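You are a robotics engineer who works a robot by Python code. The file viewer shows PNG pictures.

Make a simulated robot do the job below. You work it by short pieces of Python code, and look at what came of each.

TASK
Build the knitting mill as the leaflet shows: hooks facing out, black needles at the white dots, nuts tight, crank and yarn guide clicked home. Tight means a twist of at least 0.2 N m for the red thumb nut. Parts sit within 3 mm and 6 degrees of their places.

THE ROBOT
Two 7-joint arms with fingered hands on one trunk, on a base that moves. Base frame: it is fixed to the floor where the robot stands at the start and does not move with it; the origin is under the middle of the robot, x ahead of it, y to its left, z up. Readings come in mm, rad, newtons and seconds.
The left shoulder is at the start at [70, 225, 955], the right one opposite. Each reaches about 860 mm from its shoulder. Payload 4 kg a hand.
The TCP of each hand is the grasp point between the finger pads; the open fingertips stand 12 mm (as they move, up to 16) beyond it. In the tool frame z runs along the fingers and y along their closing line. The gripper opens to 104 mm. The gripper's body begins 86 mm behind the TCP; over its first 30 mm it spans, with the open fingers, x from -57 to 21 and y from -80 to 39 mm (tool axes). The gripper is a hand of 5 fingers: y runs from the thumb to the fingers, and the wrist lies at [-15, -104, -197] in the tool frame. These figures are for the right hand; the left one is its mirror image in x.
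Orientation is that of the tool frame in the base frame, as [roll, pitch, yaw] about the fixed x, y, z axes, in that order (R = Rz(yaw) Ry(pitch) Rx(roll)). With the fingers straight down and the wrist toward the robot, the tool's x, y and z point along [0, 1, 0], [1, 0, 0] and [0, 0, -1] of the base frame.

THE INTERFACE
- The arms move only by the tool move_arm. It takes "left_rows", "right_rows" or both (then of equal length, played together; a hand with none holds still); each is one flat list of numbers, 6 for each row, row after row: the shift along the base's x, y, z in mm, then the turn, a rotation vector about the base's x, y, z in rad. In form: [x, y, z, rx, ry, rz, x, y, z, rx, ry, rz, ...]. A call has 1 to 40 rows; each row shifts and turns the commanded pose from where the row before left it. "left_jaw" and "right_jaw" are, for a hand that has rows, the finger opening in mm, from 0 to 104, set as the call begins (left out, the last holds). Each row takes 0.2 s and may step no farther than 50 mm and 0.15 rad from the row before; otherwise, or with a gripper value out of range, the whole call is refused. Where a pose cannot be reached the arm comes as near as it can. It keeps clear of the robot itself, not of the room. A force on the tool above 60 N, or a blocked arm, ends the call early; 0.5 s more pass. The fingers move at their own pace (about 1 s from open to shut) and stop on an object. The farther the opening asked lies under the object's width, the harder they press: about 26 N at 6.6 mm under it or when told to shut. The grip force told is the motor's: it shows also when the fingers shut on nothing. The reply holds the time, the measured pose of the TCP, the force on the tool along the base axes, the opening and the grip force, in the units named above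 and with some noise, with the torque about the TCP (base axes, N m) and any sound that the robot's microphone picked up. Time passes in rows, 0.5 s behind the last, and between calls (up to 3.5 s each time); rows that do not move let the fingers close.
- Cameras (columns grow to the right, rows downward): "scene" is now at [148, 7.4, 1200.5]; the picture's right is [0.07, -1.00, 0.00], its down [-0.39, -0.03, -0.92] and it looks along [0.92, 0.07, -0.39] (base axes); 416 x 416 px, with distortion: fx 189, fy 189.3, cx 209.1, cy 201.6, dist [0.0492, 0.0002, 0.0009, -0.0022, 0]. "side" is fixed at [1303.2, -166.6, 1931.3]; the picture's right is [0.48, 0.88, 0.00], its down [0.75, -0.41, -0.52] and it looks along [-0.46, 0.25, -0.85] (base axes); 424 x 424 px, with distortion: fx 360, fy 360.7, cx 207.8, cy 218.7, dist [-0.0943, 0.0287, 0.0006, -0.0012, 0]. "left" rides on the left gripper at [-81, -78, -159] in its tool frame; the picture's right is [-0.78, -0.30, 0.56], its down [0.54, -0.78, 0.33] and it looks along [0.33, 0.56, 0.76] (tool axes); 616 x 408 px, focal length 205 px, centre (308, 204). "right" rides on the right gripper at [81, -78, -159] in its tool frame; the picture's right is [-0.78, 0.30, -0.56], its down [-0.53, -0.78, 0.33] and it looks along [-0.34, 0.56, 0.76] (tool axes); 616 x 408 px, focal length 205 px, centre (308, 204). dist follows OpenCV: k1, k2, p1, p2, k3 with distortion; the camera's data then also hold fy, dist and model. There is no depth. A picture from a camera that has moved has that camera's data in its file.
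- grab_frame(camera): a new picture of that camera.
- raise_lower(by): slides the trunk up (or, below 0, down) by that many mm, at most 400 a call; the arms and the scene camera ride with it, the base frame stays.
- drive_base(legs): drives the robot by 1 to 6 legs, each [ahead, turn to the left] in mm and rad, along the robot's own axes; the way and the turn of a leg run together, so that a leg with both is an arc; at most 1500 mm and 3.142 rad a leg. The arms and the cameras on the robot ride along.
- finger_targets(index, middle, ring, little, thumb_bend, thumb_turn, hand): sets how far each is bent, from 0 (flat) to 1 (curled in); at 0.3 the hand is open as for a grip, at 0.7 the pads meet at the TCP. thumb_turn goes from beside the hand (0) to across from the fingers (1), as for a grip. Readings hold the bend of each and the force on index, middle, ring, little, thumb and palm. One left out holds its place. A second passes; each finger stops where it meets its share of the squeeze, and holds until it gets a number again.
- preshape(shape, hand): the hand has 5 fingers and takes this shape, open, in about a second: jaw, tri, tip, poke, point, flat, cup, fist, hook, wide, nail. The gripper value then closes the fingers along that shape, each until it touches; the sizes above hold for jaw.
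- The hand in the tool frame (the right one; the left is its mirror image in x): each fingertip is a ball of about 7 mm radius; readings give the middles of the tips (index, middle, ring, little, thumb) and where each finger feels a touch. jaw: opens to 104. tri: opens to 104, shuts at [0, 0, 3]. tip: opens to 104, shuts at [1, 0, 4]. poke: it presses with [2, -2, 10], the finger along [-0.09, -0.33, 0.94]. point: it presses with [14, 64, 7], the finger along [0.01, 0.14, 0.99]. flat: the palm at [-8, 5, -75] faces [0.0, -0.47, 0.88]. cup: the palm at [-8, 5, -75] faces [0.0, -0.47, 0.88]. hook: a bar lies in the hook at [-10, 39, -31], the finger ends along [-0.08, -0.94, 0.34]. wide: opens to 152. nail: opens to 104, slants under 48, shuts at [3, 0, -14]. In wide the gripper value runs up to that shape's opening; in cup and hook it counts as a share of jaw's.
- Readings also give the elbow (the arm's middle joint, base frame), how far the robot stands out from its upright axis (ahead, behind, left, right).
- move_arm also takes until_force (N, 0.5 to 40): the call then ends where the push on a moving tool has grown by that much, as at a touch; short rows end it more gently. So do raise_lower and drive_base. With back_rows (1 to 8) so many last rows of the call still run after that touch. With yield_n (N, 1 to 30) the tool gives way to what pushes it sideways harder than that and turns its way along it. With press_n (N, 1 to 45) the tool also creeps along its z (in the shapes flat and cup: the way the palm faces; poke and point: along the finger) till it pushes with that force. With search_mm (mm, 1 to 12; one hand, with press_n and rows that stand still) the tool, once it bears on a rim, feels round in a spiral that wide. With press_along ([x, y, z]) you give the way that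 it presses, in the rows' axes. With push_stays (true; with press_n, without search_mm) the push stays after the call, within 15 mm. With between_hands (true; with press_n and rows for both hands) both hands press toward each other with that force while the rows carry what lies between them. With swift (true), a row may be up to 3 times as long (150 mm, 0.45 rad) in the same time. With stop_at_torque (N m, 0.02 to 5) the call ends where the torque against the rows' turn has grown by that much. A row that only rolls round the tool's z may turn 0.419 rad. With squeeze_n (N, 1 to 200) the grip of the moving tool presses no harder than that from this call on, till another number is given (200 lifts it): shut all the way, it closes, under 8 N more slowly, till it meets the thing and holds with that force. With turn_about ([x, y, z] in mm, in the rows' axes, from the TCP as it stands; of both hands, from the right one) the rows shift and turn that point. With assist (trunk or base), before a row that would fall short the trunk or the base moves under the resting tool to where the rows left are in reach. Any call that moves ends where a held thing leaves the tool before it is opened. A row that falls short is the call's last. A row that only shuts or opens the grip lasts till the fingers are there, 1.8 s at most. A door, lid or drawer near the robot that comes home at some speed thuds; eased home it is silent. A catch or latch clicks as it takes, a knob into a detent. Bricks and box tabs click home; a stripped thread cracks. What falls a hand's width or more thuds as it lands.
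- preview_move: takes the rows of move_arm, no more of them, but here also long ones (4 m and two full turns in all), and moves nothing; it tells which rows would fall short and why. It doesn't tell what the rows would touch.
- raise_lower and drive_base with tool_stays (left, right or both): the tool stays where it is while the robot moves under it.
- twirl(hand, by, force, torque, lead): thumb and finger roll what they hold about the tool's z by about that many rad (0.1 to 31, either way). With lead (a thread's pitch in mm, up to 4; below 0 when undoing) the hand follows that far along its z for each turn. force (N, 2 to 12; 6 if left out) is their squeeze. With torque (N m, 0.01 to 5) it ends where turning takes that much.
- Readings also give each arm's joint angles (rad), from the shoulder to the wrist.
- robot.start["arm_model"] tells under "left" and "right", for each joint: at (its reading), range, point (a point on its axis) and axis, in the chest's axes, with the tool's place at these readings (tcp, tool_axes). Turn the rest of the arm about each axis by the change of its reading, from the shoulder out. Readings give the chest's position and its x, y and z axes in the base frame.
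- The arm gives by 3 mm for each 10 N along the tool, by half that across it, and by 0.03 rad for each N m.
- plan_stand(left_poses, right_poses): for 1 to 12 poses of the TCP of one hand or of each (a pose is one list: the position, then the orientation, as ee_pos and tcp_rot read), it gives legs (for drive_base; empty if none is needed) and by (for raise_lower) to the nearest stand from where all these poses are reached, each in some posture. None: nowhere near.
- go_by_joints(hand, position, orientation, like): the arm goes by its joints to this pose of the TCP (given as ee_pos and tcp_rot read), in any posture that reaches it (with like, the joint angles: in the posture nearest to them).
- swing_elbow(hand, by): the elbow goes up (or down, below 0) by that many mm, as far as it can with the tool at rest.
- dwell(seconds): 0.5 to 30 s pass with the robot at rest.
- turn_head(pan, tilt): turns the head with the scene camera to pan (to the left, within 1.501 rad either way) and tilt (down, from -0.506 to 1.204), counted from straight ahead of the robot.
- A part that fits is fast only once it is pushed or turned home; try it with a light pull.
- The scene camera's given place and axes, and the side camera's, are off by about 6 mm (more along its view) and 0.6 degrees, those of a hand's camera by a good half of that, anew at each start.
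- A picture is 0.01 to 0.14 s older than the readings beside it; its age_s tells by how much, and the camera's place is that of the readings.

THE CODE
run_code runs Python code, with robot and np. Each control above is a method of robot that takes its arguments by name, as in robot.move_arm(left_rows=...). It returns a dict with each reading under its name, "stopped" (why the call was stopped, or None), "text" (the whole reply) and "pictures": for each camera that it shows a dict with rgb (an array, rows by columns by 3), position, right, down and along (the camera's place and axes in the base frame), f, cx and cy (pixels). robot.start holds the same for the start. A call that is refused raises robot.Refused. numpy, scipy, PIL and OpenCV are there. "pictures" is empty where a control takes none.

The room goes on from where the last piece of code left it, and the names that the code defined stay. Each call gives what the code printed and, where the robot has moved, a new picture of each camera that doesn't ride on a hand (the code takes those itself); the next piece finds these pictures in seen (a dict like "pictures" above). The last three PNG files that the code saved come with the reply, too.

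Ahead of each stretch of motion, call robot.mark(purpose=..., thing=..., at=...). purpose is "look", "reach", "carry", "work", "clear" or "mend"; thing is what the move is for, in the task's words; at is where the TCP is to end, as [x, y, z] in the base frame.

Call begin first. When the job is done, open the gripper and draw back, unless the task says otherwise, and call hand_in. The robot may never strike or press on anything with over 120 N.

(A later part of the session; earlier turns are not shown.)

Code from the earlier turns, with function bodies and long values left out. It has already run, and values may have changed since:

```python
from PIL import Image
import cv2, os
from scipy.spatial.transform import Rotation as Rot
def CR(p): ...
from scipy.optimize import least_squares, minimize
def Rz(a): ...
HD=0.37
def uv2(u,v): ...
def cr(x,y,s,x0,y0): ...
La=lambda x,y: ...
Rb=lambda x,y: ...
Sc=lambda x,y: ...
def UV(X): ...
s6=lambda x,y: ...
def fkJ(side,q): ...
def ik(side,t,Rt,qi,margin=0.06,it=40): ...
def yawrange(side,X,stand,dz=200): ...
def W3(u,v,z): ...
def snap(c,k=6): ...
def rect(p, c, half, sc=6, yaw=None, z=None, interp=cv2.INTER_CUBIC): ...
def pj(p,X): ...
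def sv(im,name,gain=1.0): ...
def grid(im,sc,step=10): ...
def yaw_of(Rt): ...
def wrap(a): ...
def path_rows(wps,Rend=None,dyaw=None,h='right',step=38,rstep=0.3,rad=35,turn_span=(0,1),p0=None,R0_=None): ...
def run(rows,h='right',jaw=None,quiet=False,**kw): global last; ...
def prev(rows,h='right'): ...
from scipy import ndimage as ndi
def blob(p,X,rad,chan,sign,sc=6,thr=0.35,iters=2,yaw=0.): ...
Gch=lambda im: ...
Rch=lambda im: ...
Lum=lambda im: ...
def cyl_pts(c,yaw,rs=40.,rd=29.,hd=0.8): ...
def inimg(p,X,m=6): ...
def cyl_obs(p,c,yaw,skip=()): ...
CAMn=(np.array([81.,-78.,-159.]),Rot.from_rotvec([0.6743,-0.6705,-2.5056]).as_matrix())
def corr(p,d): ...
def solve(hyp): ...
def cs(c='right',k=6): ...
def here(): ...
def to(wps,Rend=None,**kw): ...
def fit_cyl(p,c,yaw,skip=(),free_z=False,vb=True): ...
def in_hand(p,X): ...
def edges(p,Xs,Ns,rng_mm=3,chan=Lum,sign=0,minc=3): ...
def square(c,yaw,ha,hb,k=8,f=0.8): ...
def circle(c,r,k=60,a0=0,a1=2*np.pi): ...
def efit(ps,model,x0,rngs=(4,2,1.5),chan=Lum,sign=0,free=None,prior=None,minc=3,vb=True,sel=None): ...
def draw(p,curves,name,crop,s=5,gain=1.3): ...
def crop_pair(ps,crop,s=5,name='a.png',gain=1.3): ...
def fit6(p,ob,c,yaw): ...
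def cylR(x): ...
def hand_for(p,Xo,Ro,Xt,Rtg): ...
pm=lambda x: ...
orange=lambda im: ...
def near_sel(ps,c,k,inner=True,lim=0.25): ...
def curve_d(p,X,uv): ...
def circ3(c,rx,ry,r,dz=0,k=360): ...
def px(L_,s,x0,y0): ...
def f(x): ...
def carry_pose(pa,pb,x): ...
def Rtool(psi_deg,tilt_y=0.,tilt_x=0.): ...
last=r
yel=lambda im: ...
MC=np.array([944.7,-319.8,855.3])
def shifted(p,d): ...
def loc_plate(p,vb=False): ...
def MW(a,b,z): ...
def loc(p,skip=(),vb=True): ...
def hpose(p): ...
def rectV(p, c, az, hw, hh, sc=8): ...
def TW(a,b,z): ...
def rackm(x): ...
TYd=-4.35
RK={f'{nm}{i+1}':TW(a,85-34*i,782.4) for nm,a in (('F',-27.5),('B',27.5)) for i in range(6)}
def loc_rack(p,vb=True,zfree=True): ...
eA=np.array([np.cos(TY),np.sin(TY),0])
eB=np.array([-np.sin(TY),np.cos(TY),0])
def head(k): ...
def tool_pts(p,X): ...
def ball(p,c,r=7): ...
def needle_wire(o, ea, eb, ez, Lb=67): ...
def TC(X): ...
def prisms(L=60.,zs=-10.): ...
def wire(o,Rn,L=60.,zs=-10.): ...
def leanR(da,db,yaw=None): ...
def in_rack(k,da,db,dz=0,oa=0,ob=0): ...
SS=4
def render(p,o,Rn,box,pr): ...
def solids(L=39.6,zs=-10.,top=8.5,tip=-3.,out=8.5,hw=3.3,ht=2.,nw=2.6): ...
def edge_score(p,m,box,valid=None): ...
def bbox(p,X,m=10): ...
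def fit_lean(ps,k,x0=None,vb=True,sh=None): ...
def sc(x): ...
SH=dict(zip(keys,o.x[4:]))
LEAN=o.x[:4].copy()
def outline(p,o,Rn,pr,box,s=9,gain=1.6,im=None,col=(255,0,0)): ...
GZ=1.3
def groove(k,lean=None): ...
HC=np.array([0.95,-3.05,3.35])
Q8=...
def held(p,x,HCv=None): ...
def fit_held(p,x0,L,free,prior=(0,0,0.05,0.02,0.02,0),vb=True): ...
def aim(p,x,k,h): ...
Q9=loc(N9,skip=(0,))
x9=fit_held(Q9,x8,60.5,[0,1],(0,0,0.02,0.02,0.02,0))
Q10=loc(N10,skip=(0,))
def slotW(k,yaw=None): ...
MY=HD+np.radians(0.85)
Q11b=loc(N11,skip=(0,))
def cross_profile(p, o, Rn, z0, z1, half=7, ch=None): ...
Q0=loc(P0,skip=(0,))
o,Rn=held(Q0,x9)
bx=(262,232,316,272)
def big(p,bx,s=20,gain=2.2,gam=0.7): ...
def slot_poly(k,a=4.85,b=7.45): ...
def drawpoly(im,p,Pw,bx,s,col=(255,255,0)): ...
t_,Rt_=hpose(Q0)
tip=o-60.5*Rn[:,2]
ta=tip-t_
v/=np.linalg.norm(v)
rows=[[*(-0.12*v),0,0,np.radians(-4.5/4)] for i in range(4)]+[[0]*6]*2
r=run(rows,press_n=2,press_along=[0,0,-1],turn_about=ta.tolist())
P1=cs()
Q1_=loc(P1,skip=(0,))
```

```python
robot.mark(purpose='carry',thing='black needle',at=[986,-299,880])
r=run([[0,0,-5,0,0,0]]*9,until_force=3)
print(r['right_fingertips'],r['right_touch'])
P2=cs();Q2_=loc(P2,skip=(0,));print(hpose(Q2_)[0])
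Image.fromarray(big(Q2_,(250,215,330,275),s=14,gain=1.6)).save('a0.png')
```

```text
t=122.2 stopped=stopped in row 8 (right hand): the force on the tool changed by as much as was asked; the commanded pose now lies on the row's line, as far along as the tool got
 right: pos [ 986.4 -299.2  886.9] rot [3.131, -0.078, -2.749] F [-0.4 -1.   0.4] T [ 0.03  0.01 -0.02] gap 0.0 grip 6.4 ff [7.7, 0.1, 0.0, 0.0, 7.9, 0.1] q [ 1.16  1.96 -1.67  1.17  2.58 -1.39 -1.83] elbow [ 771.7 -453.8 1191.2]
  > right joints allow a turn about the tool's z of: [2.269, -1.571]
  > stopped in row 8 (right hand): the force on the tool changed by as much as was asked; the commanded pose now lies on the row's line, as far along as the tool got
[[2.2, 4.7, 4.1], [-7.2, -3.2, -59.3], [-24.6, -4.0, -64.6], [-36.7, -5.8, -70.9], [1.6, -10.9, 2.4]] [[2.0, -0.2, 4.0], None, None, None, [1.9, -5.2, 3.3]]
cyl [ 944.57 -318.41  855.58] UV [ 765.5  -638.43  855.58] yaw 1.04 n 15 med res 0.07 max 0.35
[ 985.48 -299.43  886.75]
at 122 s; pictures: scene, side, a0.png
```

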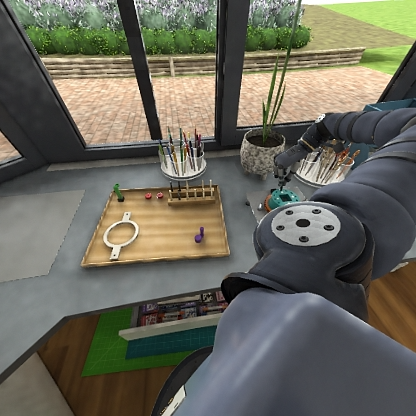

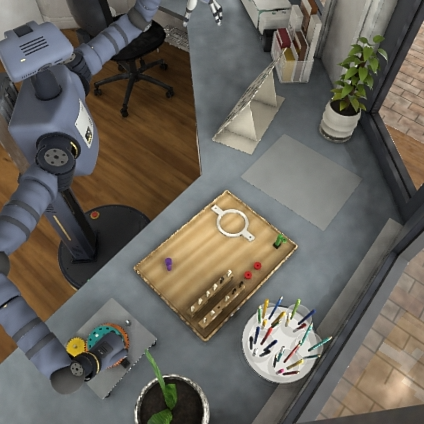

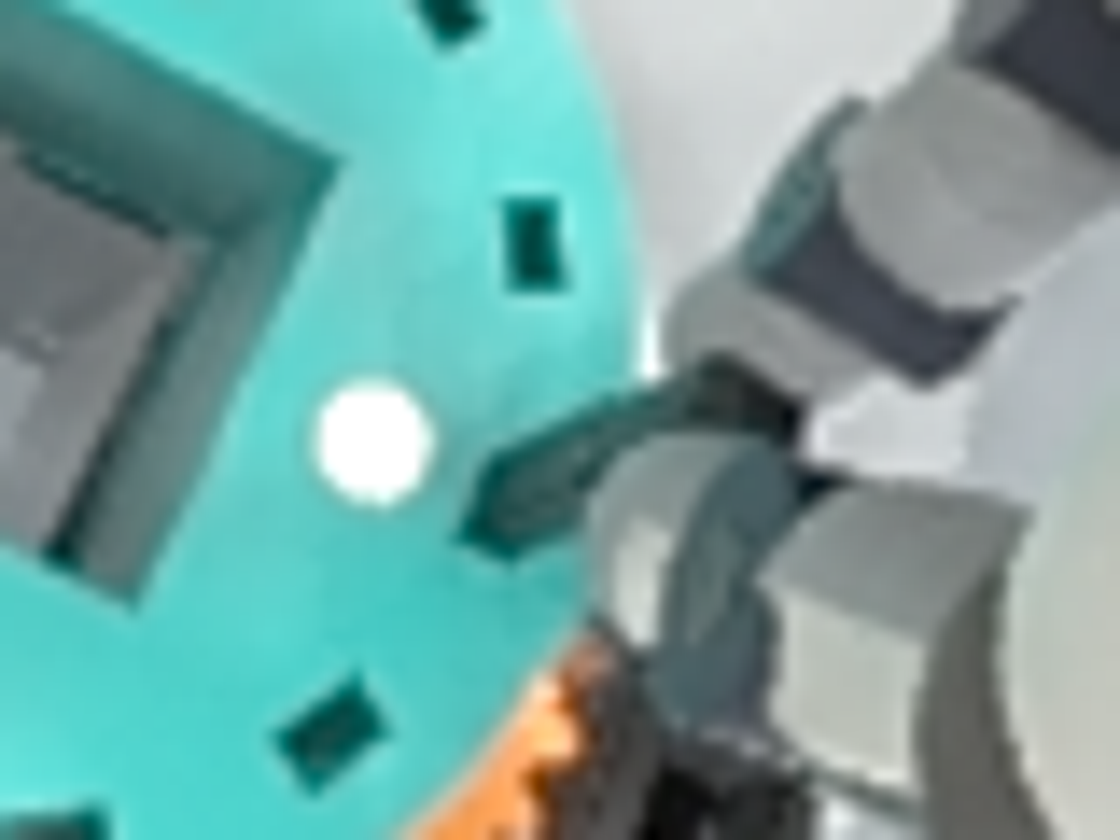

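```python
robot.mark(purpose='work',thing='black needle',at=[986,-299,885])
r=run([[0,0,-1.5,0,0,0]]*5,until_force=7)
print(r['right_fingertips'],r['right_touch'])
P3=cs();Q3_=loc(P3,skip=(0,));print(hpose(Q3_)[0])
Image.fromarray(big(Q3_,(250,215,330,275),s=14,gain=1.6)).save('a0.png')
```

```text
t=123.6 stopped=stopped in row 4 (right hand): the force on the tool changed by as much as was asked; the commanded pose now lies on the row's line, as far along as the tool got
 right: pos [ 986.7 -299.2  886.6] rot [3.131, -0.078, -2.749] F [-0.3 -0.1  2.5] T [-0.02 -0.03  0.02] gap 0.0 grip 7.2 ff [8.8, 0.0, 0.0, 0.1, 9.4, 0.0] q [ 1.16  1.96 -1.68  1.17  2.58 -1.39 -1.83] elbow [ 769.6 -451.5 1188.7]
  > right joints allow a turn about the tool's z of: [2.443, -1.571]
  > stopped in row 4 (right hand): the force on the tool changed by as much as was asked; the commanded pose now lies on the row's line, as far along as the tool got
[[2.2, 4.7, 4.1], [-7.2, -3.2, -59.3], [-24.6, -4.0, -64.6], [-36.7, -5.8, -70.9], [0.7, -10.3, 4.2]] [[2.2, -0.3, 4.0], None, None, None, [1.4, -4.9, 4.0]]
cyl [ 945.05 -318.3   855.43] UV [ 765.99 -638.51  855.43] yaw 1.27 n 15 med res 0.08 max 0.35
[ 985.26 -299.59  886.55]
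at 124 s; pictures: scene, side, a0.png
```

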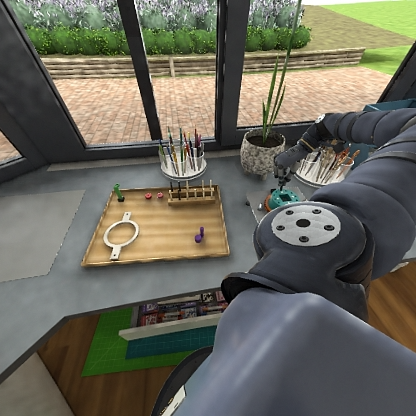

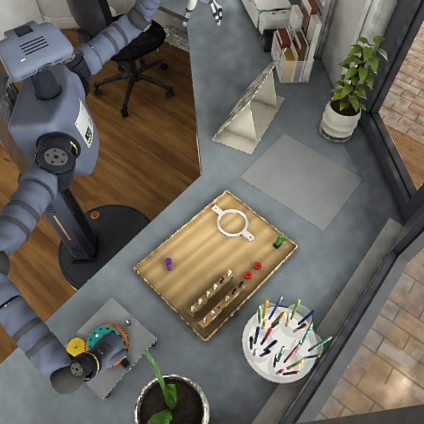

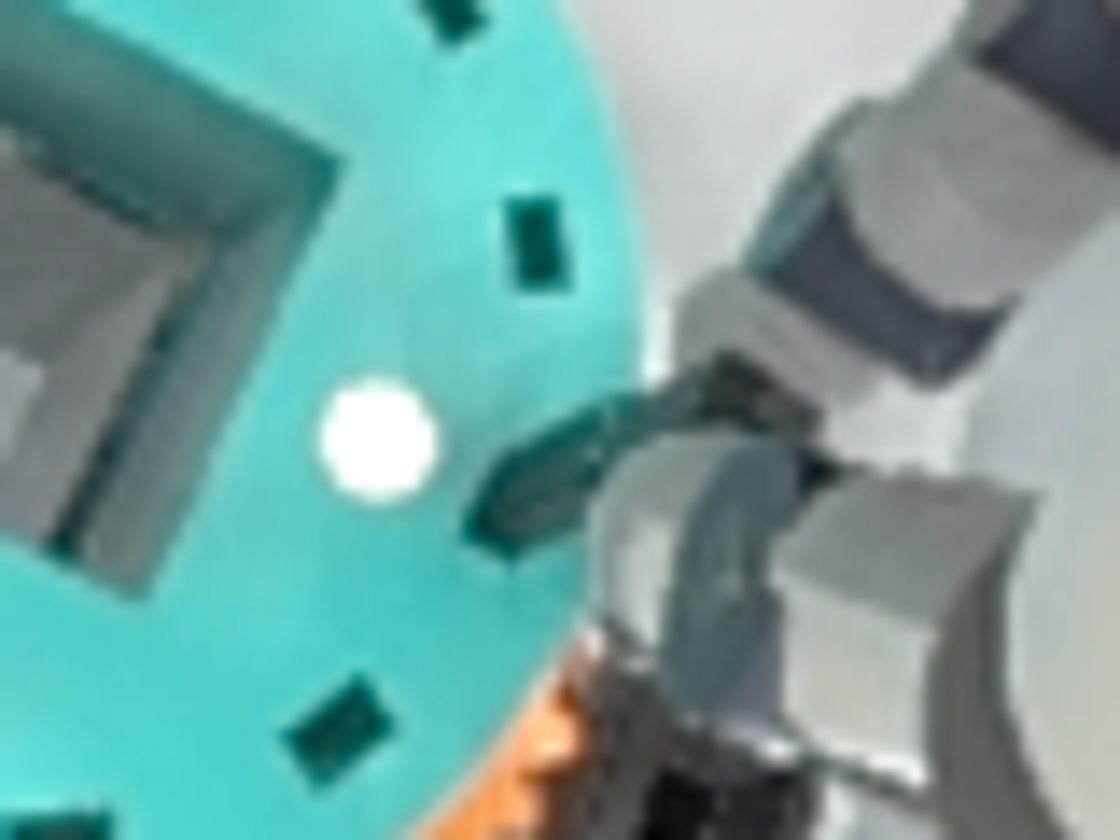

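```python
def held(p,x,mode=1):
    """x: lean a, lean b, yaw, dx, dy, L ; mode +1: hook toward -tool x ; -1: toward +tool x"""
    t,Rt=hpose(p);B=np.array([[-mode,0,0],[0,mode,0],[0,0,-1.]]).T
    Rn=Rt@B@Rot.from_rotvec([-x[1],x[0],0]).as_matrix()@Rz(x[2])
    hc=HC+[x[3],x[4],0]
    return t+Rt@hc-Rn@[3.1,0,GZ],Rn
def rpoly(p,polys,box,ss=8):
    x0,y0,x1,y1=box;m=np.zeros(((y1-y0)*ss,(x1-x0)*ss),np.uint8)
    for V in polys:
        uv=(pj(p,V)-[x0,y0]+.5)*ss-.5
        cv2.fillConvexPoly(m,cv2.convexHull(np.round(uv*16).astype(np.int32)),255,cv2.LINE_8,4)
    return m.astype(np.float32)/255
def sdf_poly(uv,G,soft):
    """soft mask of a convex polygon on the pixel grid G"""
    h=cv2.convexHull(uv.astype(np.float32))[:,0].astype(float);c=h.mean(0);m=np.ones(G.shape[:2])
    for a,b in zip(h,np.roll(h,-1,0)):
        n=np.array([b[1]-a[1],a[0]-b[0]]);l=np.linalg.norm(n)
        if l<1e-6: continue
        n/=l
        if (c-a)@n<0: n=-n
        m=np.minimum(m,np.clip((G-a)@n/soft+.5,0,1))
    return m
def sgrid(box,ss=4):
    x0,y0,x1,y1=box;u=x0-.5+(np.arange((x1-x0)*ss)+.5)/ss;v=y0-.5+(np.arange((y1-y0)*ss)+.5)/ss
    return np.stack(np.meshgrid(u,v),-1)
PSF=[0.45,0.8,1.0]
def psf(m,ss=4,P=None):
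    s1,a,s2=PSF if P is None else P
    m=ndi.gaussian_filter(m,abs(s1)*ss,mode='nearest');h,w=m.shape
    m=m.reshape(h//ss,ss,w//ss,ss).mean((1,3))
    return m+a*(m-ndi.gaussian_filter(m,abs(s2),mode='nearest'))
# calibrate the blur on the white dots
def dotW(i): return MC+29.05*np.array([np.cos(MY+i*np.pi/2),np.sin(MY+i*np.pi/2),0])+[0,0,0.4]
def disc(c,r,n=24): 
    t=np.arange(n)*2*np.pi/n;return c+r*np.stack([np.cos(t),np.sin(t),0*t],-1)
def dot_res(z,q,i):
    c=pj(q,dotW(i)[None])[0];b=(int(c[0])-6,int(c[1])-6,int(c[0])+8,int(c[1])+8);G=sgrid(b)
    m=psf(sdf_poly(pj(q,disc(dotW(i),z[3]))+z[4:6],G,.25),P=z[:3])
    yy,xx=np.mgrid[b[1]:b[3],b[0]:b[2]];ok=np.hypot(xx-c[0],yy-c[1])<6
    A=np.stack([m,1+0*m,xx-c[0],yy-c[1]],-1)[ok];I=q['f32'][b[1]:b[3],b[0]:b[2]][ok]
    return (A@np.linalg.lstsq(A,I,rcond=None)[0]-I).ravel()
for q in (Q0,Q2_):
  for i in (1,2,3):
    o_=least_squares(dot_res,[.5,.8,1,3.5,0,0],args=(q,i),diff_step=None,x_scale=1,method='lm');print(o_.x.round(2),o_.fun.std().round(2))
```

```text
[  4.16  -1.03 -11.34   3.5    0.     0.  ] 16.92
[  4.26  19.6  -10.53   3.5    0.     0.  ] 18.34
[  0.26  -1.   -38.55   3.5    0.     0.  ] 17.98
[     3.34 150312.16     -3.76      3.5       0.        0.  ] 18.68
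[ -0.03  -1.   103.77   3.5    0.     0.  ] 18.37
[1.05 6.44 0.87 3.5  0.   0.  ] 23.15
at 124 s; pictures: none, as the robot has not moved
```

```python
def sdf_poly(uv,G,soft=.25):
    h=uv[cv2.convexHull(uv.astype(np.float32),returnPoints=False)[:,0]];c=h.mean(0);m=np.ones(G.shape[:2])
    for a,b in zip(h,np.roll(h,-1,0)):
        n=np.array([b[1]-a[1],a[0]-b[0]]);l=np.linalg.norm(n)
        if l<1e-6: continue
        n/=l
        if (c-a)@n<0: n=-n
        m=np.minimum(m,np.clip((G-a)@n/soft+.5,0,1))
    return m
for q in (Q0,Q2_):
  for i in (1,2,3):
    o_=least_squares(dot_res,[.5,.8,1,4,0.01,0.01],args=(q,i),bounds=([.13,0,.5,2,-2,-2],[1.5,4,3,6,2,2]));print(o_.x.round(2),o_.fun.std().round(2))
```

```text
[ 0.45  0.36  1.04  4.29 -0.03  0.06] 6.04
[0.56 0.62 1.12 4.24 0.03 0.04] 5.24
[ 0.5   0.5   1.31  4.19 -0.05  0.11] 5.65
[ 0.52  0.55  1.01  4.23 -0.22  0.  ] 5.61
[ 0.5   0.57  1.09  4.15 -0.03  0.12] 5.56
[0.42 0.42 1.3  4.15 0.   0.1 ] 5.88
at 124 s; pictures: none, as the robot has not moved
```

```python
PSF=[0.5,0.52,1.1]
NW,NT=3.35,2.0
OCC={0}
def seated(k): 
    R=Rz(MY+k*np.pi/6);return slotW(k)+[0,0,60.5-34.3],R
def fit_tip(q,x0,mode=1,free=(0,1,3),occ=(),zmax=14,vb=True,show=None,k=None):
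    x0=np.array(x0,float);free=list(free)
    o,Rn=held(q,x0,mode);tip=o-x0[5]*Rn[:,2]
    uv=pj(q,np.array([tip,tip+zmax*Rn[:,2]]));b=(int(uv[:,0].min())-8,int(uv[:,1].min())-8,int(uv[:,0].max())+9,int(uv[:,1].max())+9);G=sgrid(b)
    dn=lambda m:m.reshape(m.shape[0]//4,4,m.shape[1]//4,4).mean((1,3))
    yy,xx=np.mgrid[b[1]:b[3],b[0]:b[2]];I=q['f32'][b[1]:b[3],b[0]:b[2]]
    top=sdf_poly(pj(q,disc(MC,48.5,48)),G)
    sl=sum(sdf_poly(pj(q,slot_poly(j)),G) for j in range(12));dots=sum(sdf_poly(pj(q,disc(dotW(i),4.2)),G) for i in range(4))
    bad=np.zeros(G.shape[:2])
    for j in occ:
        oo,RR=seated(j)
        for V in solids(L=26.2,**SH): bad=np.maximum(bad,sdf_poly(pj(q,oo+V@RR.T),G))
    sq=MC+np.array([[1,1,0],[1,-1,0],[-1,-1,0],[-1,1,0]])*19.5@Rz(MY).T;bad=np.maximum(bad,sdf_poly(pj(q,sq),G))
    badp=ndi.binary_dilation(dn(bad)>.2,iterations=1)
    d=uv[1]-uv[0];ln=np.linalg.norm(d);d/=ln;al=(xx-uv[0,0])*d[0]+(yy-uv[0,1])*d[1];ac=-(xx-uv[0,0])*d[1]+(yy-uv[0,1])*d[0]
    def masks(x):
        o,Rn=held(q,x,mode);L=x[5];cam=(q['position']-o)@Rn;sa,sb=np.sign(cam[0]),np.sign(cam[1])
        fa=np.array([[sa*NT,s*NW,z] for s in(-1,1) for z in(-L,-10)]);al_=np.array([[s2*NT,s*NW,z] for s2 in (-1,1) for s in(-1,1) for z in(-L,-10)])
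        m=sdf_poly(pj(q,o+al_@Rn.T),G);m1=np.minimum(m,sdf_poly(pj(q,o+fa@Rn.T),G));return m,m1
    def res(z,ok,ret=False):
        x=x0.copy();x[free]+=z*np.array([.016,.016,.1,1,1,1])[free];m,m1=masks(x)
        bg=1-m;t_=psf(bg*top*(1-sl-dots));u_=(xx-uv[0,0])/8;v_=(yy-uv[0,1])/8;f1=psf(m1);f2=psf(m-m1);ou=psf(bg*(1-top))
        A=np.stack([t_,t_*u_,t_*v_,psf(bg*sl),psf(bg*dots),f1,f1*al/8,f2,f2*al/8,ou],-1);Ao=A[ok]
        cf=np.linalg.solve(Ao.T@Ao+1e-3*np.eye(A.shape[-1]),Ao.T@I[ok])
        if ret: return x,A@cf,cf
        return np.concatenate([(Ao@cf-I[ok]).ravel(),z*np.array([0.3,0.3,12,8,8,8])[free]])
    z=np.zeros(len(free))
    for it in range(2):
        x=x0.copy();x[free]+=z*np.array([.016,.016,.1,1,1,1])[free];m,_=masks(x)
        ok=ndi.binary_erosion(dn(np.maximum(top,m))>.9,iterations=1,border_value=1)&~badp&(al<ln)&(al>-6)&(abs(ac)<7)
        s=least_squares(res,z+1e-3,args=(ok,),loss='soft_l1',f_scale=4,diff_step=None,x_scale=1);z=s.x
    x,M,cf=res(z,ok,True)
    if vb: print('tip fit',x.round(3).tolist(),'rms',s.fun.std().round(2),'n',ok.sum())
    if show:
        f=lambda a:(np.clip(a/255*show,0,1)**.7*255).astype(np.uint8)
        im=np.hstack([f(I),f(M*ok[...,None]),np.clip(128+4*(I-M)*ok[...,None],0,255).astype(np.uint8)])
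        Image.fromarray(im).resize((im.shape[1]*14,im.shape[0]*14),Image.NEAREST).save('tip.png')
    return x
def rel(q,x,k,mode=1):
    o,Rn=held(q,x,mode);tip=o-x[5]*Rn[:,2];d=tip-slotW(k);R=Rz(MY+k*np.pi/6);ray=tip-q['position'];hit=tip+ray*(-d[2]/ray[2])
    print('tip-slot',(d@R).round(2),'along ray to top',((hit-slotW(k))@R).round(2),'lean',(Rn[:,2]@R)[:2].round(3),'twist',np.degrees(wrap(np.arctan2(Rn[1,0],Rn[0,0])-MY-k*np.pi/6)).round(1))
xs=x9.copy();xs[2]=0
for nm,q in [('8',Q8),('9',Q9),('10',Q10),('11',Q11b),('0',Q0)]:
    print(nm);x=fit_tip(q,xs,free=(0,1,2),show=1.8 if nm=='9' else None);rel(q,x,0)
```

```text
8
tip fit [-0.067, 0.021, 0.069, -0.582, -0.606, 60.5] rms 5.1 n 109
tip-slot [ 4.09 -4.33  7.84] along ray to top [ 7.05 -1.78  0.  ] lean [-0.07  0.02] twist 3.5
9
tip fit [-0.054, 0.023, 0.018, -0.582, -0.606, 60.5] rms 5.66 n 135
tip-slot [-0.19  0.36  7.94] along ray to top [1.81 3.12 0.  ] lean [0.02 0.01] twist 5.6
10
tip fit [-0.049, 0.001, 0.181, -0.582, -0.606, 60.5] rms 5.24 n 145
tip-slot [ 0.08  0.01 -0.13] along ray to top [ 0.04 -0.04  0.  ] lean [ 0.03 -0.01] twist 14.9
11
tip fit [-0.049, -0.002, 0.158, -0.582, -0.606, 60.5] rms 4.83 n 144
tip-slot [0.23 0.11 0.51] along ray to top [0.36 0.29 0.  ] lean [ 0.03 -0.01] twist 13.5
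0
tip fit [-0.048, -0.002, 0.164, -0.582, -0.606, 60.5] rms 4.74 n 144
tip-slot [0.2  0.06 0.51] along ray to top [0.33 0.24 0.  ] lean [ 0.03 -0.01] twist 13.9
at 124 s; pictures: tip.png
```

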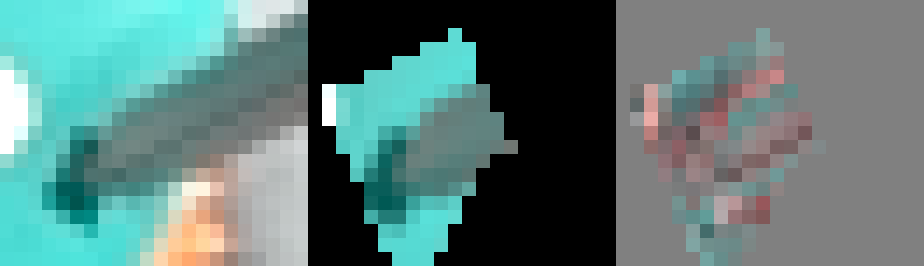

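```python
print({k:UV(v).round(1).tolist() for k,v in RK.items()},TYd)
```

```text
{'F1': [892.5, -212.9, 782.4], 'F2': [889.9, -246.8, 782.4], 'F3': [887.4, -280.7, 782.4], 'F4': [884.8, -314.6, 782.4], 'F5': [882.2, -348.5, 782.4], 'F6': [879.6, -382.4, 782.4], 'B1': [947.4, -217.0, 782.4], 'B2': [944.8, -250.9, 782.4], 'B3': [942.2, -284.8, 782.4], 'B4': [939.6, -318.7, 782.4], 'B5': [937.1, -352.6, 782.4], 'B6': [934.5, -386.5, 782.4]} -4.35
at 124 s; pictures: none, as the robot has not moved
```

```python
GP=np.array([0.6,-2.4,3.5])
def pick_pose(name,mode):
    R=Rtool(TYd+90*mode);return groove(name)-R@GP,R
def ydesk(R): return np.degrees(wrap(yaw_of(R)-yaw_of(Rtool(0))))
def turn_to(R0,R1,y1):
    y0=ydesk(R0)
    if y0<-150: y0+=360
    return np.radians(y1-y0)
def rows_to_rack(q,name,mode,up=26):
    t0,R0=hpose(q);t1,R1=pick_pose(name,mode);hov=t1+[0,0,18]
    ztr=max(t0[2]+up+8,925)
    mid=hov.copy();mid[2]=t1[2]+62
    wps=[np.array([t0[0],t0[1],ztr]),mid,hov]
    L=ztr-t0[2]+np.linalg.norm(mid-wps[0])+44
    return path_rows(wps,R1,dyaw=turn_to(R0,R1,TYd+90*mode),p0=t0,R0_=R0,rad=30,step=45,turn_span=((ztr-t0[2]-10)/L,1-30/L)),hov
def go_rack(q,name,mode,thing,chk=True):
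    rows,hov=rows_to_rack(q,name,mode)
    if chk and not prev(rows): return None
    t0,_=hpose(q)
    robot.mark(purpose='clear',thing=thing,at=(t0+[0,0,10]).round().tolist())
    r=run([[0]*6],jaw=14,quiet=True);print('open',r['right_fingertips'][0],r['right_fingertips'][4],r['right_finger_gap'])
    robot.mark(purpose='reach',thing=thing,at=hov.round().tolist())
    return run(rows)
print(ydesk(hpose(Q3_)[1]))
r=go_rack(Q3_,'B1',1,'black needle')
P4=cs();Q4_=loc_rack(P4)
def show_rack(q,name,s=12):
    o,Rn=in_rack(name,LEAN[0]/40,LEAN[1]/40,0,LEAN[2],LEAN[3]);c=pj(q,o[None])[0].astype(int);b=(c[0]-40,c[1]-28,c[0]+30,c[1]+28)
    im=big(q,b,s,gain=1.3,gam=.8);Image.fromarray(outline(q,o,Rn,solids(L=39.6,**SH),b,s,im=im)).save('a0.png')
show_rack(Q4_,'B1');print(hpose(Q4_)[0],pick_pose('B1',1)[0])
Image.fromarray(P4['rgb']).resize((1232,816),Image.BICUBIC).save('a1.png')
```

```text
91.11809203855638
13 rows: every row is in reach
open [0.7, 13.5, 4.0] [-0.6, -14.9, 3.2] 15.3
t=128.2 stopped=None
 right: pos [968.1 141.8 843.2] rot [3.14, -0.002, -2.846] F [ 0.1 -0.4  0.1] T [0.02 0.01 0.01] gap 14.5 grip 0.0 ff [0.0, 0.1, 0.0, 0.0, 0.0, 0.0] q [ 1.13  1.1  -1.24  1.01  1.98 -1.   -1.  ] elbow [ 847.8 -210.7 1094.8]
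  > right joints allow a turn about the tool's z of: [3.142, -0.524]
  n [128] med 0.09 inl 119
  rack shift [-0.66  0.25  1.56] yaw 0.2
[966.06 142.74 845.28] [967.16 144.44 826.65]
at 128 s; pictures: scene, side, a0.png, a1.png
```

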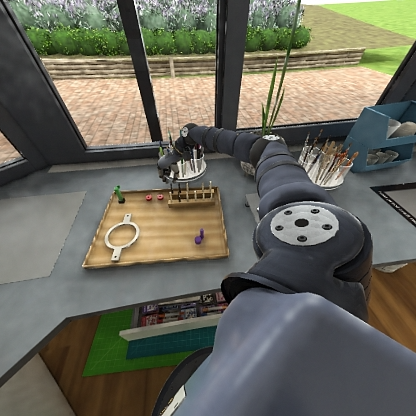

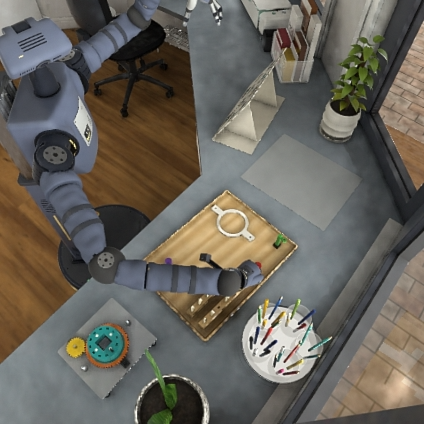

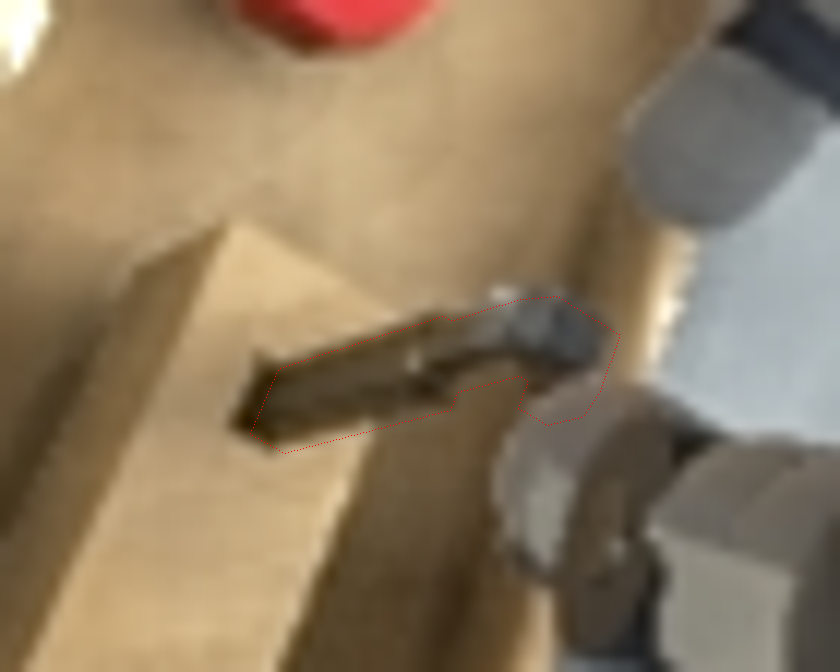

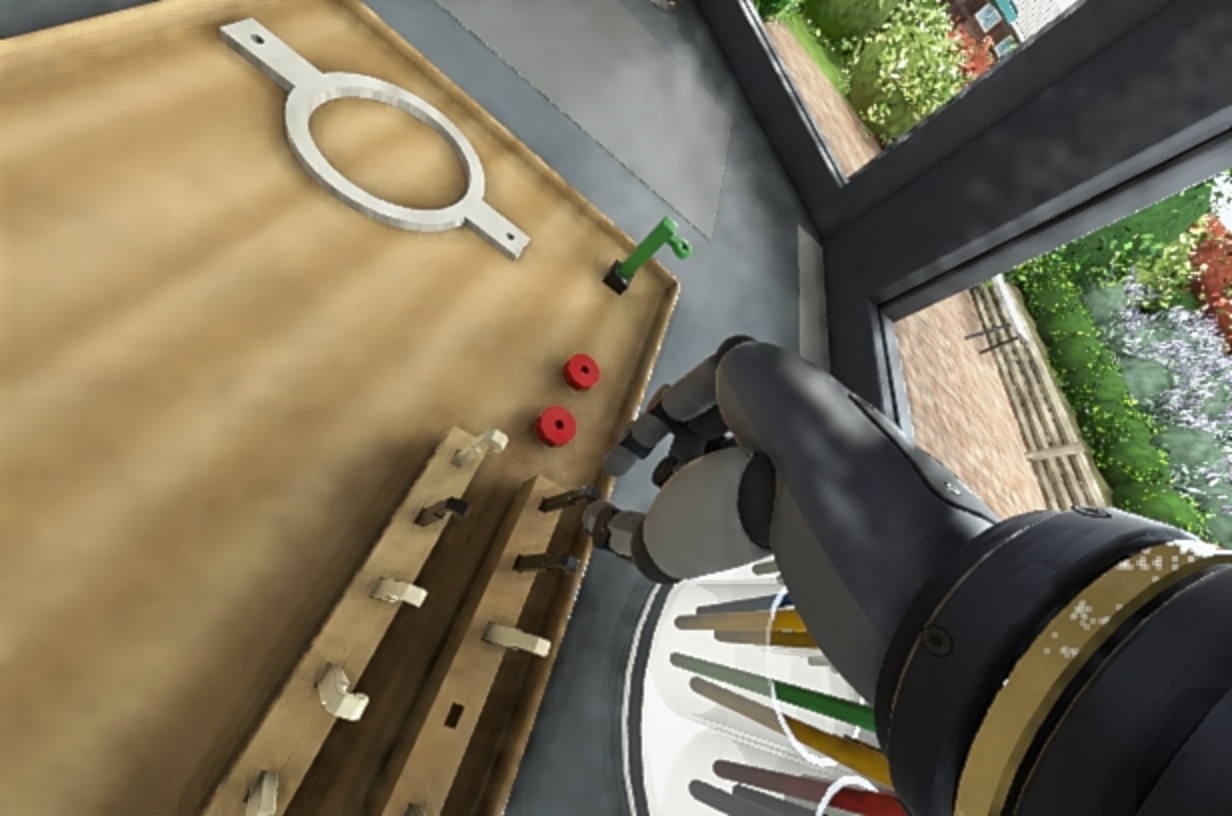

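```python
o,Rn=in_rack('B1',LEAN[0]/40,LEAN[1]/40,0,LEAN[2],LEAN[3]);c=pj(Q4_,o[None])[0].astype(int);b0=np.array([c[0]-40,c[1]-28])
VO=np.ones((408,616),np.uint8)
for poly in ([(485,490),(500,420),(580,375),(660,372),(840,440),(840,672),(540,672)],[(612,150),(640,80),(720,0),(840,0),(840,130),(740,240),(650,220)]):
    cv2.fillConvexPoly(VO,np.round(np.array(poly)/12-.5+b0).astype(np.int32),0)
VO=VO.astype(np.float32)
def refine_rack(q,name,show=True):
    def pose_(z): return in_rack(name,LEAN[0]/40+z[2]*.02,LEAN[1]/40+z[3]*.02,0,LEAN[2]+z[0],LEAN[3]+z[1])
    o,Rn=pose_(np.zeros(4));uv=pj(q,np.array([o+12*Rn[:,2],o-42*Rn[:,2]]));b=(int(uv[:,0].min())-12,int(uv[:,1].min())-12,int(uv[:,0].max())+14,int(uv[:,1].max())+14)
    S=solids(L=39.6,**SH)
    f=lambda z:-edge_score(q,render(q,*pose_(z),b,S),b,VO)+np.sum(np.array([.002,.002,.012,.012])*z**2)
    z=np.zeros(4)
    for _ in range(2): s=minimize(f,z,method='Nelder-Mead',options=dict(initial_simplex=z+np.vstack([np.zeros(4),np.eye(4)*.7]),xatol=.03,fatol=1e-4));z=s.x
    o,Rn=pose_(z);g=o+Rn@[3.1,0,GZ];d=g-groove(name);print('needle fit',z.round(2),'head off a,b',round(d@eA,2),round(d@eB,2),'score',round(-s.fun,3))
    if show:
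        im=big(q,b,14,gain=1.3,gam=.8);Image.fromarray(outline(q,o,Rn,S,b,14,im=im)).save('a0.png')
    return d
d=refine_rack(Q4_,'B1')
```

```text
needle fit [-1.41 -0.21  0.17 -0.06] head off a,b -1.27 -0.26 score 0.629
at 128 s; pictures: a0.png
```

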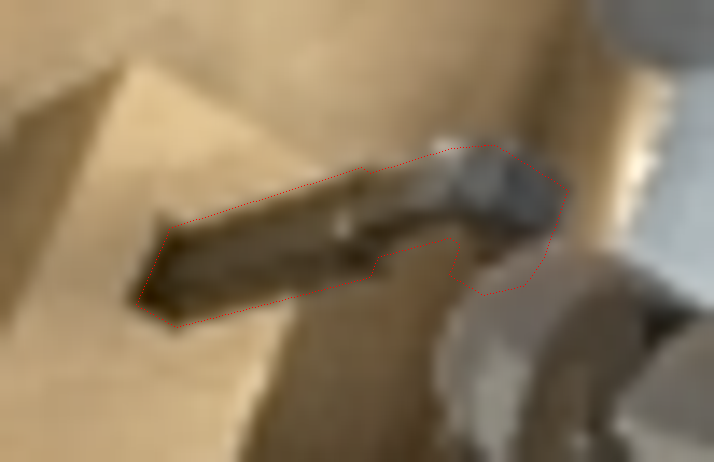

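```python
def grasp(q,name,mode,d,thing):
    t0,R0=hpose(q);t1,R1=pick_pose(name,mode);t1=t1+[d[0],d[1],0];dv=t1-t0;rv=Rot.from_matrix(R1@R0.T).as_rotvec()
    robot.mark(purpose='reach',thing=thing,at=t1.round().tolist())
    rows=[[dv[0]*f,dv[1]*f,dv[2]*g,*(rv*f)] for f,g in [(.6,.2),(.4,.25),(0,.3),(0,.25)]]
    r=run(rows,until_force=4,quiet=True)
    if r['stopped']: return None
    r=run([[0]*6]*4,jaw=0.5,squeeze_n=7,quiet=True)
    print('t',r['time_s'],'gap',r['right_finger_gap'],'ff',r['right_finger forces'],'tips',r['right_fingertips'][0],r['right_fingertips'][4],'touch',r['right_touch'][0],r['right_touch'][4],'F',r['right_ft_force'])
    return t1,R1
g=grasp(Q4_,'B1',1,d,'black needle')
P5=cs();Q5_=loc_rack(P5);print(hpose(Q5_)[0],g[0])
Image.fromarray(big(Q5_,(255,215,335,280),14,gain=1.3,gam=.8)).save('a0.png')
```

```text
t 131.3 gap 2.3 ff [6.1, 0.0, 0.0, 0.0, 6.2, 0.0] tips [1.0, 6.5, 4.5] [-0.1, -8.0, 3.6] touch [0.4, 3.3, 3.4] [-0.7, -2.4, 2.9] F [0.0, -1.3, 0.6]
  n [118] med 0.08 inl 108
  rack shift [-1.05  0.29  3.09] yaw 0.11
[965.84 145.81 826.79] [966.02 143.82 826.65]
at 131 s; pictures: scene, side, a0.png
```

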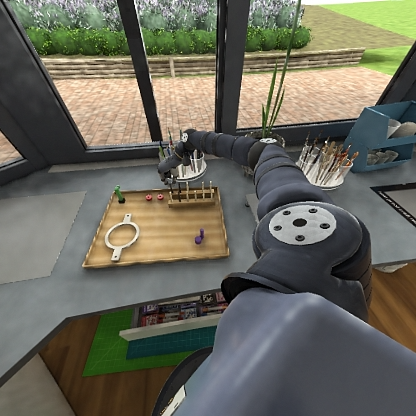

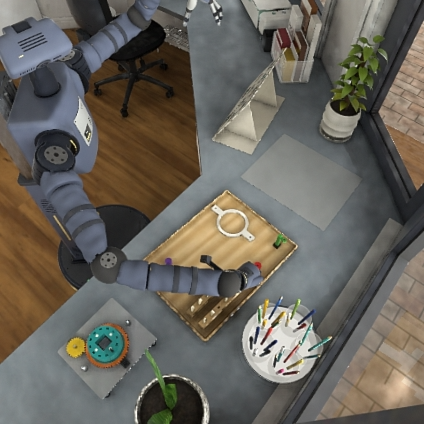

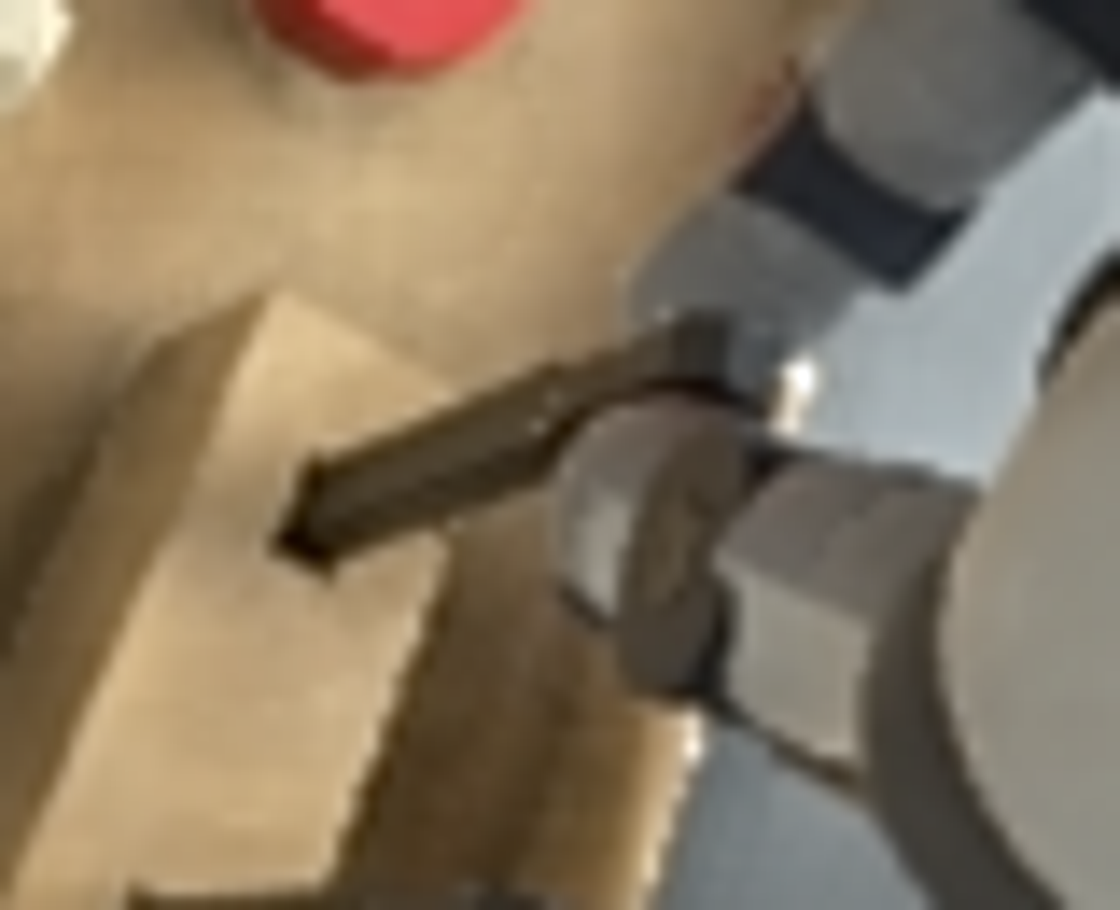

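```python
def finger_mask():
    V=np.ones((408,616),np.uint8)
    cv2.fillConvexPoly(V,np.round(np.array([(545,500),(560,440),(640,385),(760,400),(1120,480),(1120,910),(560,650)])/14-.5+[255,215]).astype(np.int32),0)
    cv2.fillConvexPoly(V,np.round(np.array([(610,300),(720,180),(900,0),(1120,0),(1120,480),(760,400),(640,350)])/14-.5+[255,215]).astype(np.int32),0)
    return V.astype(np.float32)
VC=finger_mask()
def x_from_tips(r):
    m=(np.array(r['right_fingertips'][0])+np.array(r['right_fingertips'][4]))/2
    return m[0]-0.4-HC[0],m[1]-0.5-HC[1]
def lean_in_rack(q,mode,r,show=True):
    dx,dy=x_from_tips(r);b=(266,228,312,272)
    def mk(z): return np.array([z[0]*.02,z[1]*.02,0.02,dx+z[2],dy+z[3],60.5])
    S=solids(L=39.6,**SH)
    f=lambda z:-edge_score(q,render(q,*held(q,mk(z),mode),b,S),b,VC)+np.sum(np.array([.0005,.0005,.02,.02])*z**2)
    best=None
    for z in ([0,0,0,0],[-2,2,0,0],[2,-2,0,0],[2,2,0,0],[-2,-2,0,0]):
        z=np.array(z,float);s=minimize(f,z,method='Nelder-Mead',options=dict(initial_simplex=z+np.vstack([np.zeros(4),np.eye(4)*.7]),xatol=.03,fatol=1e-4))
        if best is None or s.fun<best.fun: best=s
    x=mk(best.x);print('in hand',x.round(3).tolist(),'score',round(-best.fun,3))
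    if show: Image.fromarray(outline(q,*held(q,x,mode),S,b,18,im=big(q,b,18,gain=1.3,gam=.8))).save('a0.png')
    return x
xh=lean_in_rack(Q5_,1,last)
o,Rn=held(Q5_,xh,1);base=o-39.6*Rn[:,2]-RK['B1'];print(base@eA,base@eB,base[2])
```

```text
in hand [0.074, 0.076, 0.02, -0.323, 2.157, 60.5] score 0.763
-0.9612935436261205 0.13097867798875878 0.5635755865274632
at 131 s; pictures: a0.png
```

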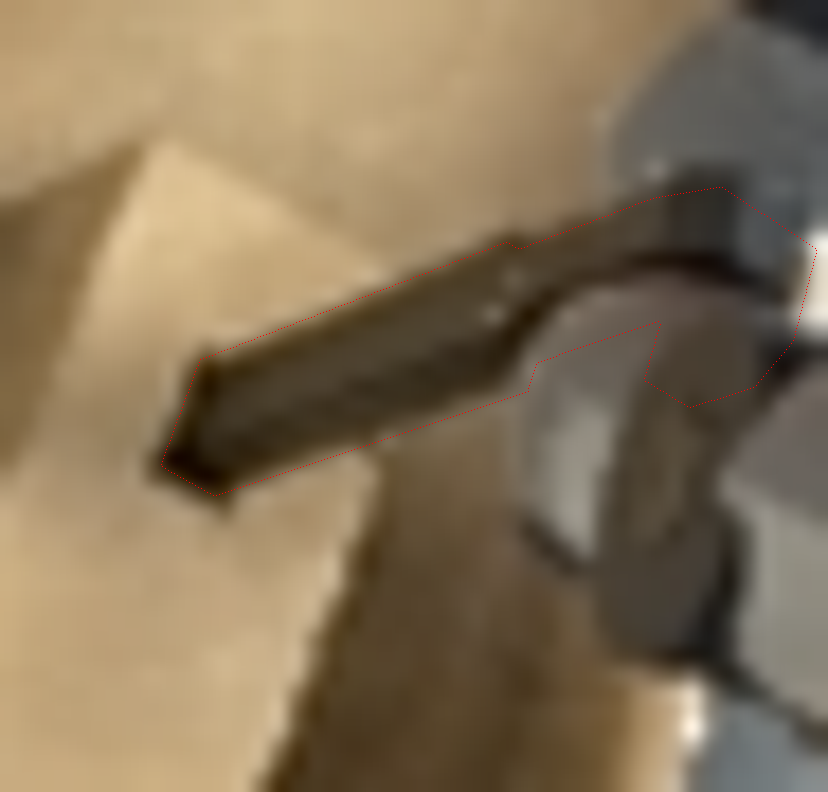

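```python
def slotR(k): return Rz(MY+k*np.pi/6)
def mill_yaw(k,mode):
    y=np.degrees(MY-HD)+k*30+90*mode
    return y-360 if y>200 else y
HOV=np.array([-1.5,0.5,10.])
def carry(q,x,k,mode,thing,ztop=None,chk=True):
    t0,R0=hpose(q);o,Rn=held(q,x,mode);tip=o-x[5]*Rn[:,2]
    t1,R1=hand_for(q,tip,Rn,slotW(k)+slotR(k)@(HOV*[mode,mode,1]),slotR(k))
    up=Rn[:,2];a=t0+up*26
    zt=975 if ztop is None else ztop
    w1=np.array([a[0],a[1],935.]);w2=np.array([t1[0],t1[1],zt])
    L=935-a[2]+np.linalg.norm(w2-w1)+zt-t1[2]
    rows=[[*(up*s),0,0,0] for s in (5,9,12)]+path_rows([w1,w2,t1],R1,dyaw=turn_to(R0,R1,mill_yaw(k,mode)),p0=a,R0_=R0,rad=30,step=42,turn_span=(60/L,1-(zt-t1[2]-10)/L))
    if chk and not prev(rows): return None
    robot.mark(purpose='carry',thing=thing,at=t1.round().tolist())
    return run(rows)
r=carry(Q5_,xh,6,1,'black needle',ztop=955)
def look_tip(k,x,mode,occ,skip=None):
    p=cs(k=8);q=loc(p,skip=tuple(set(occ)|{k}) if skip is None else skip)
    x=x.copy();x[3:5]=x_from_tips(last);print('tips',last['right_fingertips'][0],last['right_fingertips'][4],last['right_finger forces'])
    b=(258,222,316,278);S=solids(L=x[5],**SH)
    f=lambda z:-edge_score(q,render(q,*held(q,x+np.array([z[0]*.02,z[1]*.02,0,0,0,0]),mode),b,S),b,VC)
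    c=[(f(z),z) for z in [(i,j) for i in np.arange(-3,3.1,.75) for j in np.arange(-3,3.1,.75)]];z=min(c)[1]
    x[:2]+=np.array(z)*.02
    for _ in range(2): x1=fit_tip(q,x,mode,free=(0,1,2),occ=occ,show=1.5,vb=_==1);x[:2]=x1[:2]
    rel(q,x1,k,mode)
    im=outline(q,*held(q,x1,mode),S,b,16,im=big(q,b,16,gain=1.4,gam=.8));drawpoly(im,q,slot_poly(k),b,16);Image.fromarray(im).save('a0.png')
    return q,x1
Q6_,x6=look_tip(6,xh,1,(0,))
```

```text
29 rows: every row is in reach
t=137.7 stopped=None
 right: pos [ 910.8 -336.   928.5] rot [3.067, 0.074, 0.366] F [-0.7 -0.4  0.6] T [-0.03 -0.01  0.01] gap 0.0 grip 6.9 ff [6.3, 0.0, 0.0, 0.0, 6.3, 0.0] q [ 1.01  2.15 -1.41  2.13  1.22 -1.72  2.4 ] elbow [ 733.5 -475.4 1244.3]
  > right joints allow a turn about the tool's z of: [0.698, -1.571]
cyl [ 943.61 -320.25  855.78] UV [ 763.95 -639.8   855.78] yaw 1.37 n 14 med res 0.08 max 1.96
tips [1.7, 6.5, 4.1] [1.0, -7.7, 3.0] [6.3, 0.0, 0.0, 0.0, 6.3, 0.0]
tip fit [0.051, 0.073, -0.017, 0.0, 1.95, 60.5] rms 8.3 n 163
tip-slot [-4.71  0.88  7.47] along ray to top [-1.46  3.94  0.  ] lean [-0.02  0.  ] twist -1.8
at 138 s; pictures: scene, side, tip.png, a0.png
```

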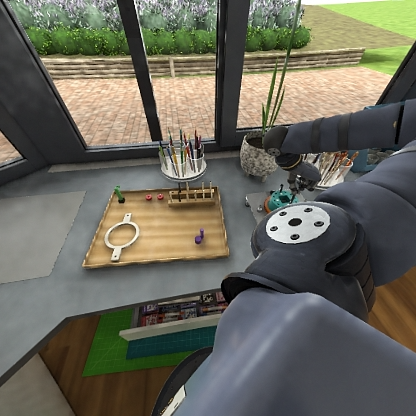

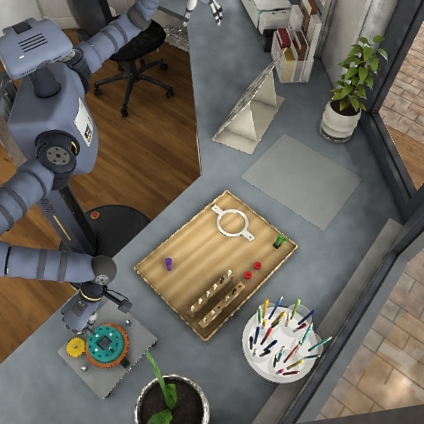

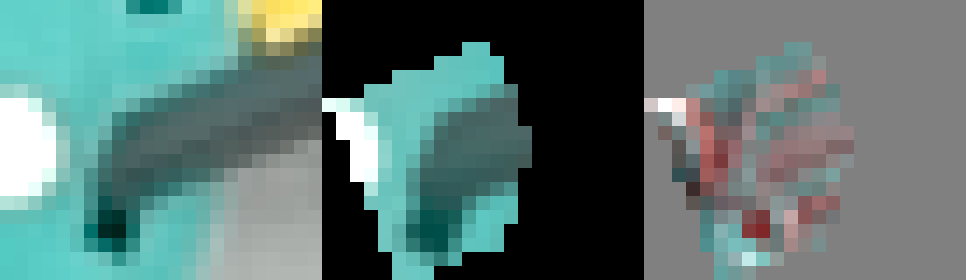

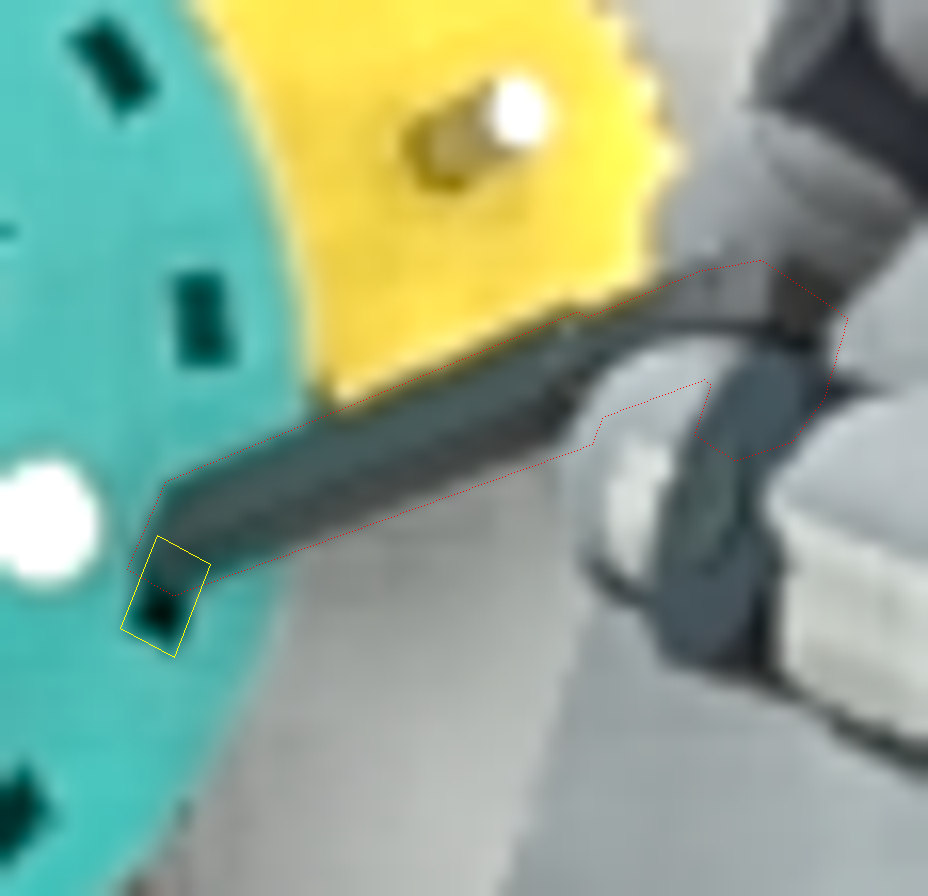

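```python
def moved(p,Rc,tc):
    q=dict(p);q['position']=Rc@p['position']+tc
    for k_ in ('right','down','along'): q[k_]=Rc@np.array(p[k_])
    t,Rt=hpose(p);q['hand']=(Rc@t+tc,Rc@Rt);return q
_hp=hpose
def hpose(p):
    if 'hand' in p: return p['hand'][0].copy(),p['hand'][1].copy()
    raw=p.get('raw',p);Rt=CR(raw).T@CAMn[1];return raw['position']+p.get('shift',0)-Rt@CAMn[0],Rt
def hidden(p,occ,extra=None):
    """indices of slots and dots covered by needles"""
    Pn=cyl_pts(MC,MY,40.05,29.05,0.4);m=np.zeros((408,616),np.uint8);pol=[]
    for j in occ:
        oo,RR=seated(j);pol+=[oo+V@RR.T for V in solids(L=26.2,**SH)]
    if extra is not None: pol+=[extra[0]+V@extra[1].T for V in solids(L=60.5,**SH)]
    for V in pol: cv2.fillConvexPoly(m,cv2.convexHull(np.round(pj(p,V)).astype(np.int32)),1)
    D=ndi.distance_transform_edt(1-m);uv=np.round(pj(p,np.array([Pn[i] for i in range(16)]).reshape(16,3))).astype(int)
    return tuple(i for i in range(16) if i in occ or D[uv[i,1],uv[i,0]]<(5.0 if i<12 else 5.5))
def loc2(p,occ,extra=None,skip=(),vb=True):
    sk=tuple(set(hidden(p,occ,extra))|set(skip));c,y=fit_cyl(p,MC,MY,sk,free_z=True,vb=vb)
    Rc=Rz(MY-y);return moved(p,Rc,MC-Rc@c)
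q=loc2(Q6_,(0,),held(Q6_,x6,1),skip=(6,));q=loc2(q,(0,),held(q,x6,1),skip=(6,))
print(hidden(q,(0,),held(q,x6,1)))
```

```text
cyl [ 944.7  -319.81  855.36] UV [ 765.12 -639.78  855.36] yaw 1.32 n 13 med res 0.04 max 0.34
cyl [ 944.7 -319.8  855.3] UV [ 765.12 -639.78  855.3 ] yaw 0.85 n 13 med res 0.04 max 0.34
(0, 6, 11)
at 138 s; pictures: none, as the robot has not moved
```

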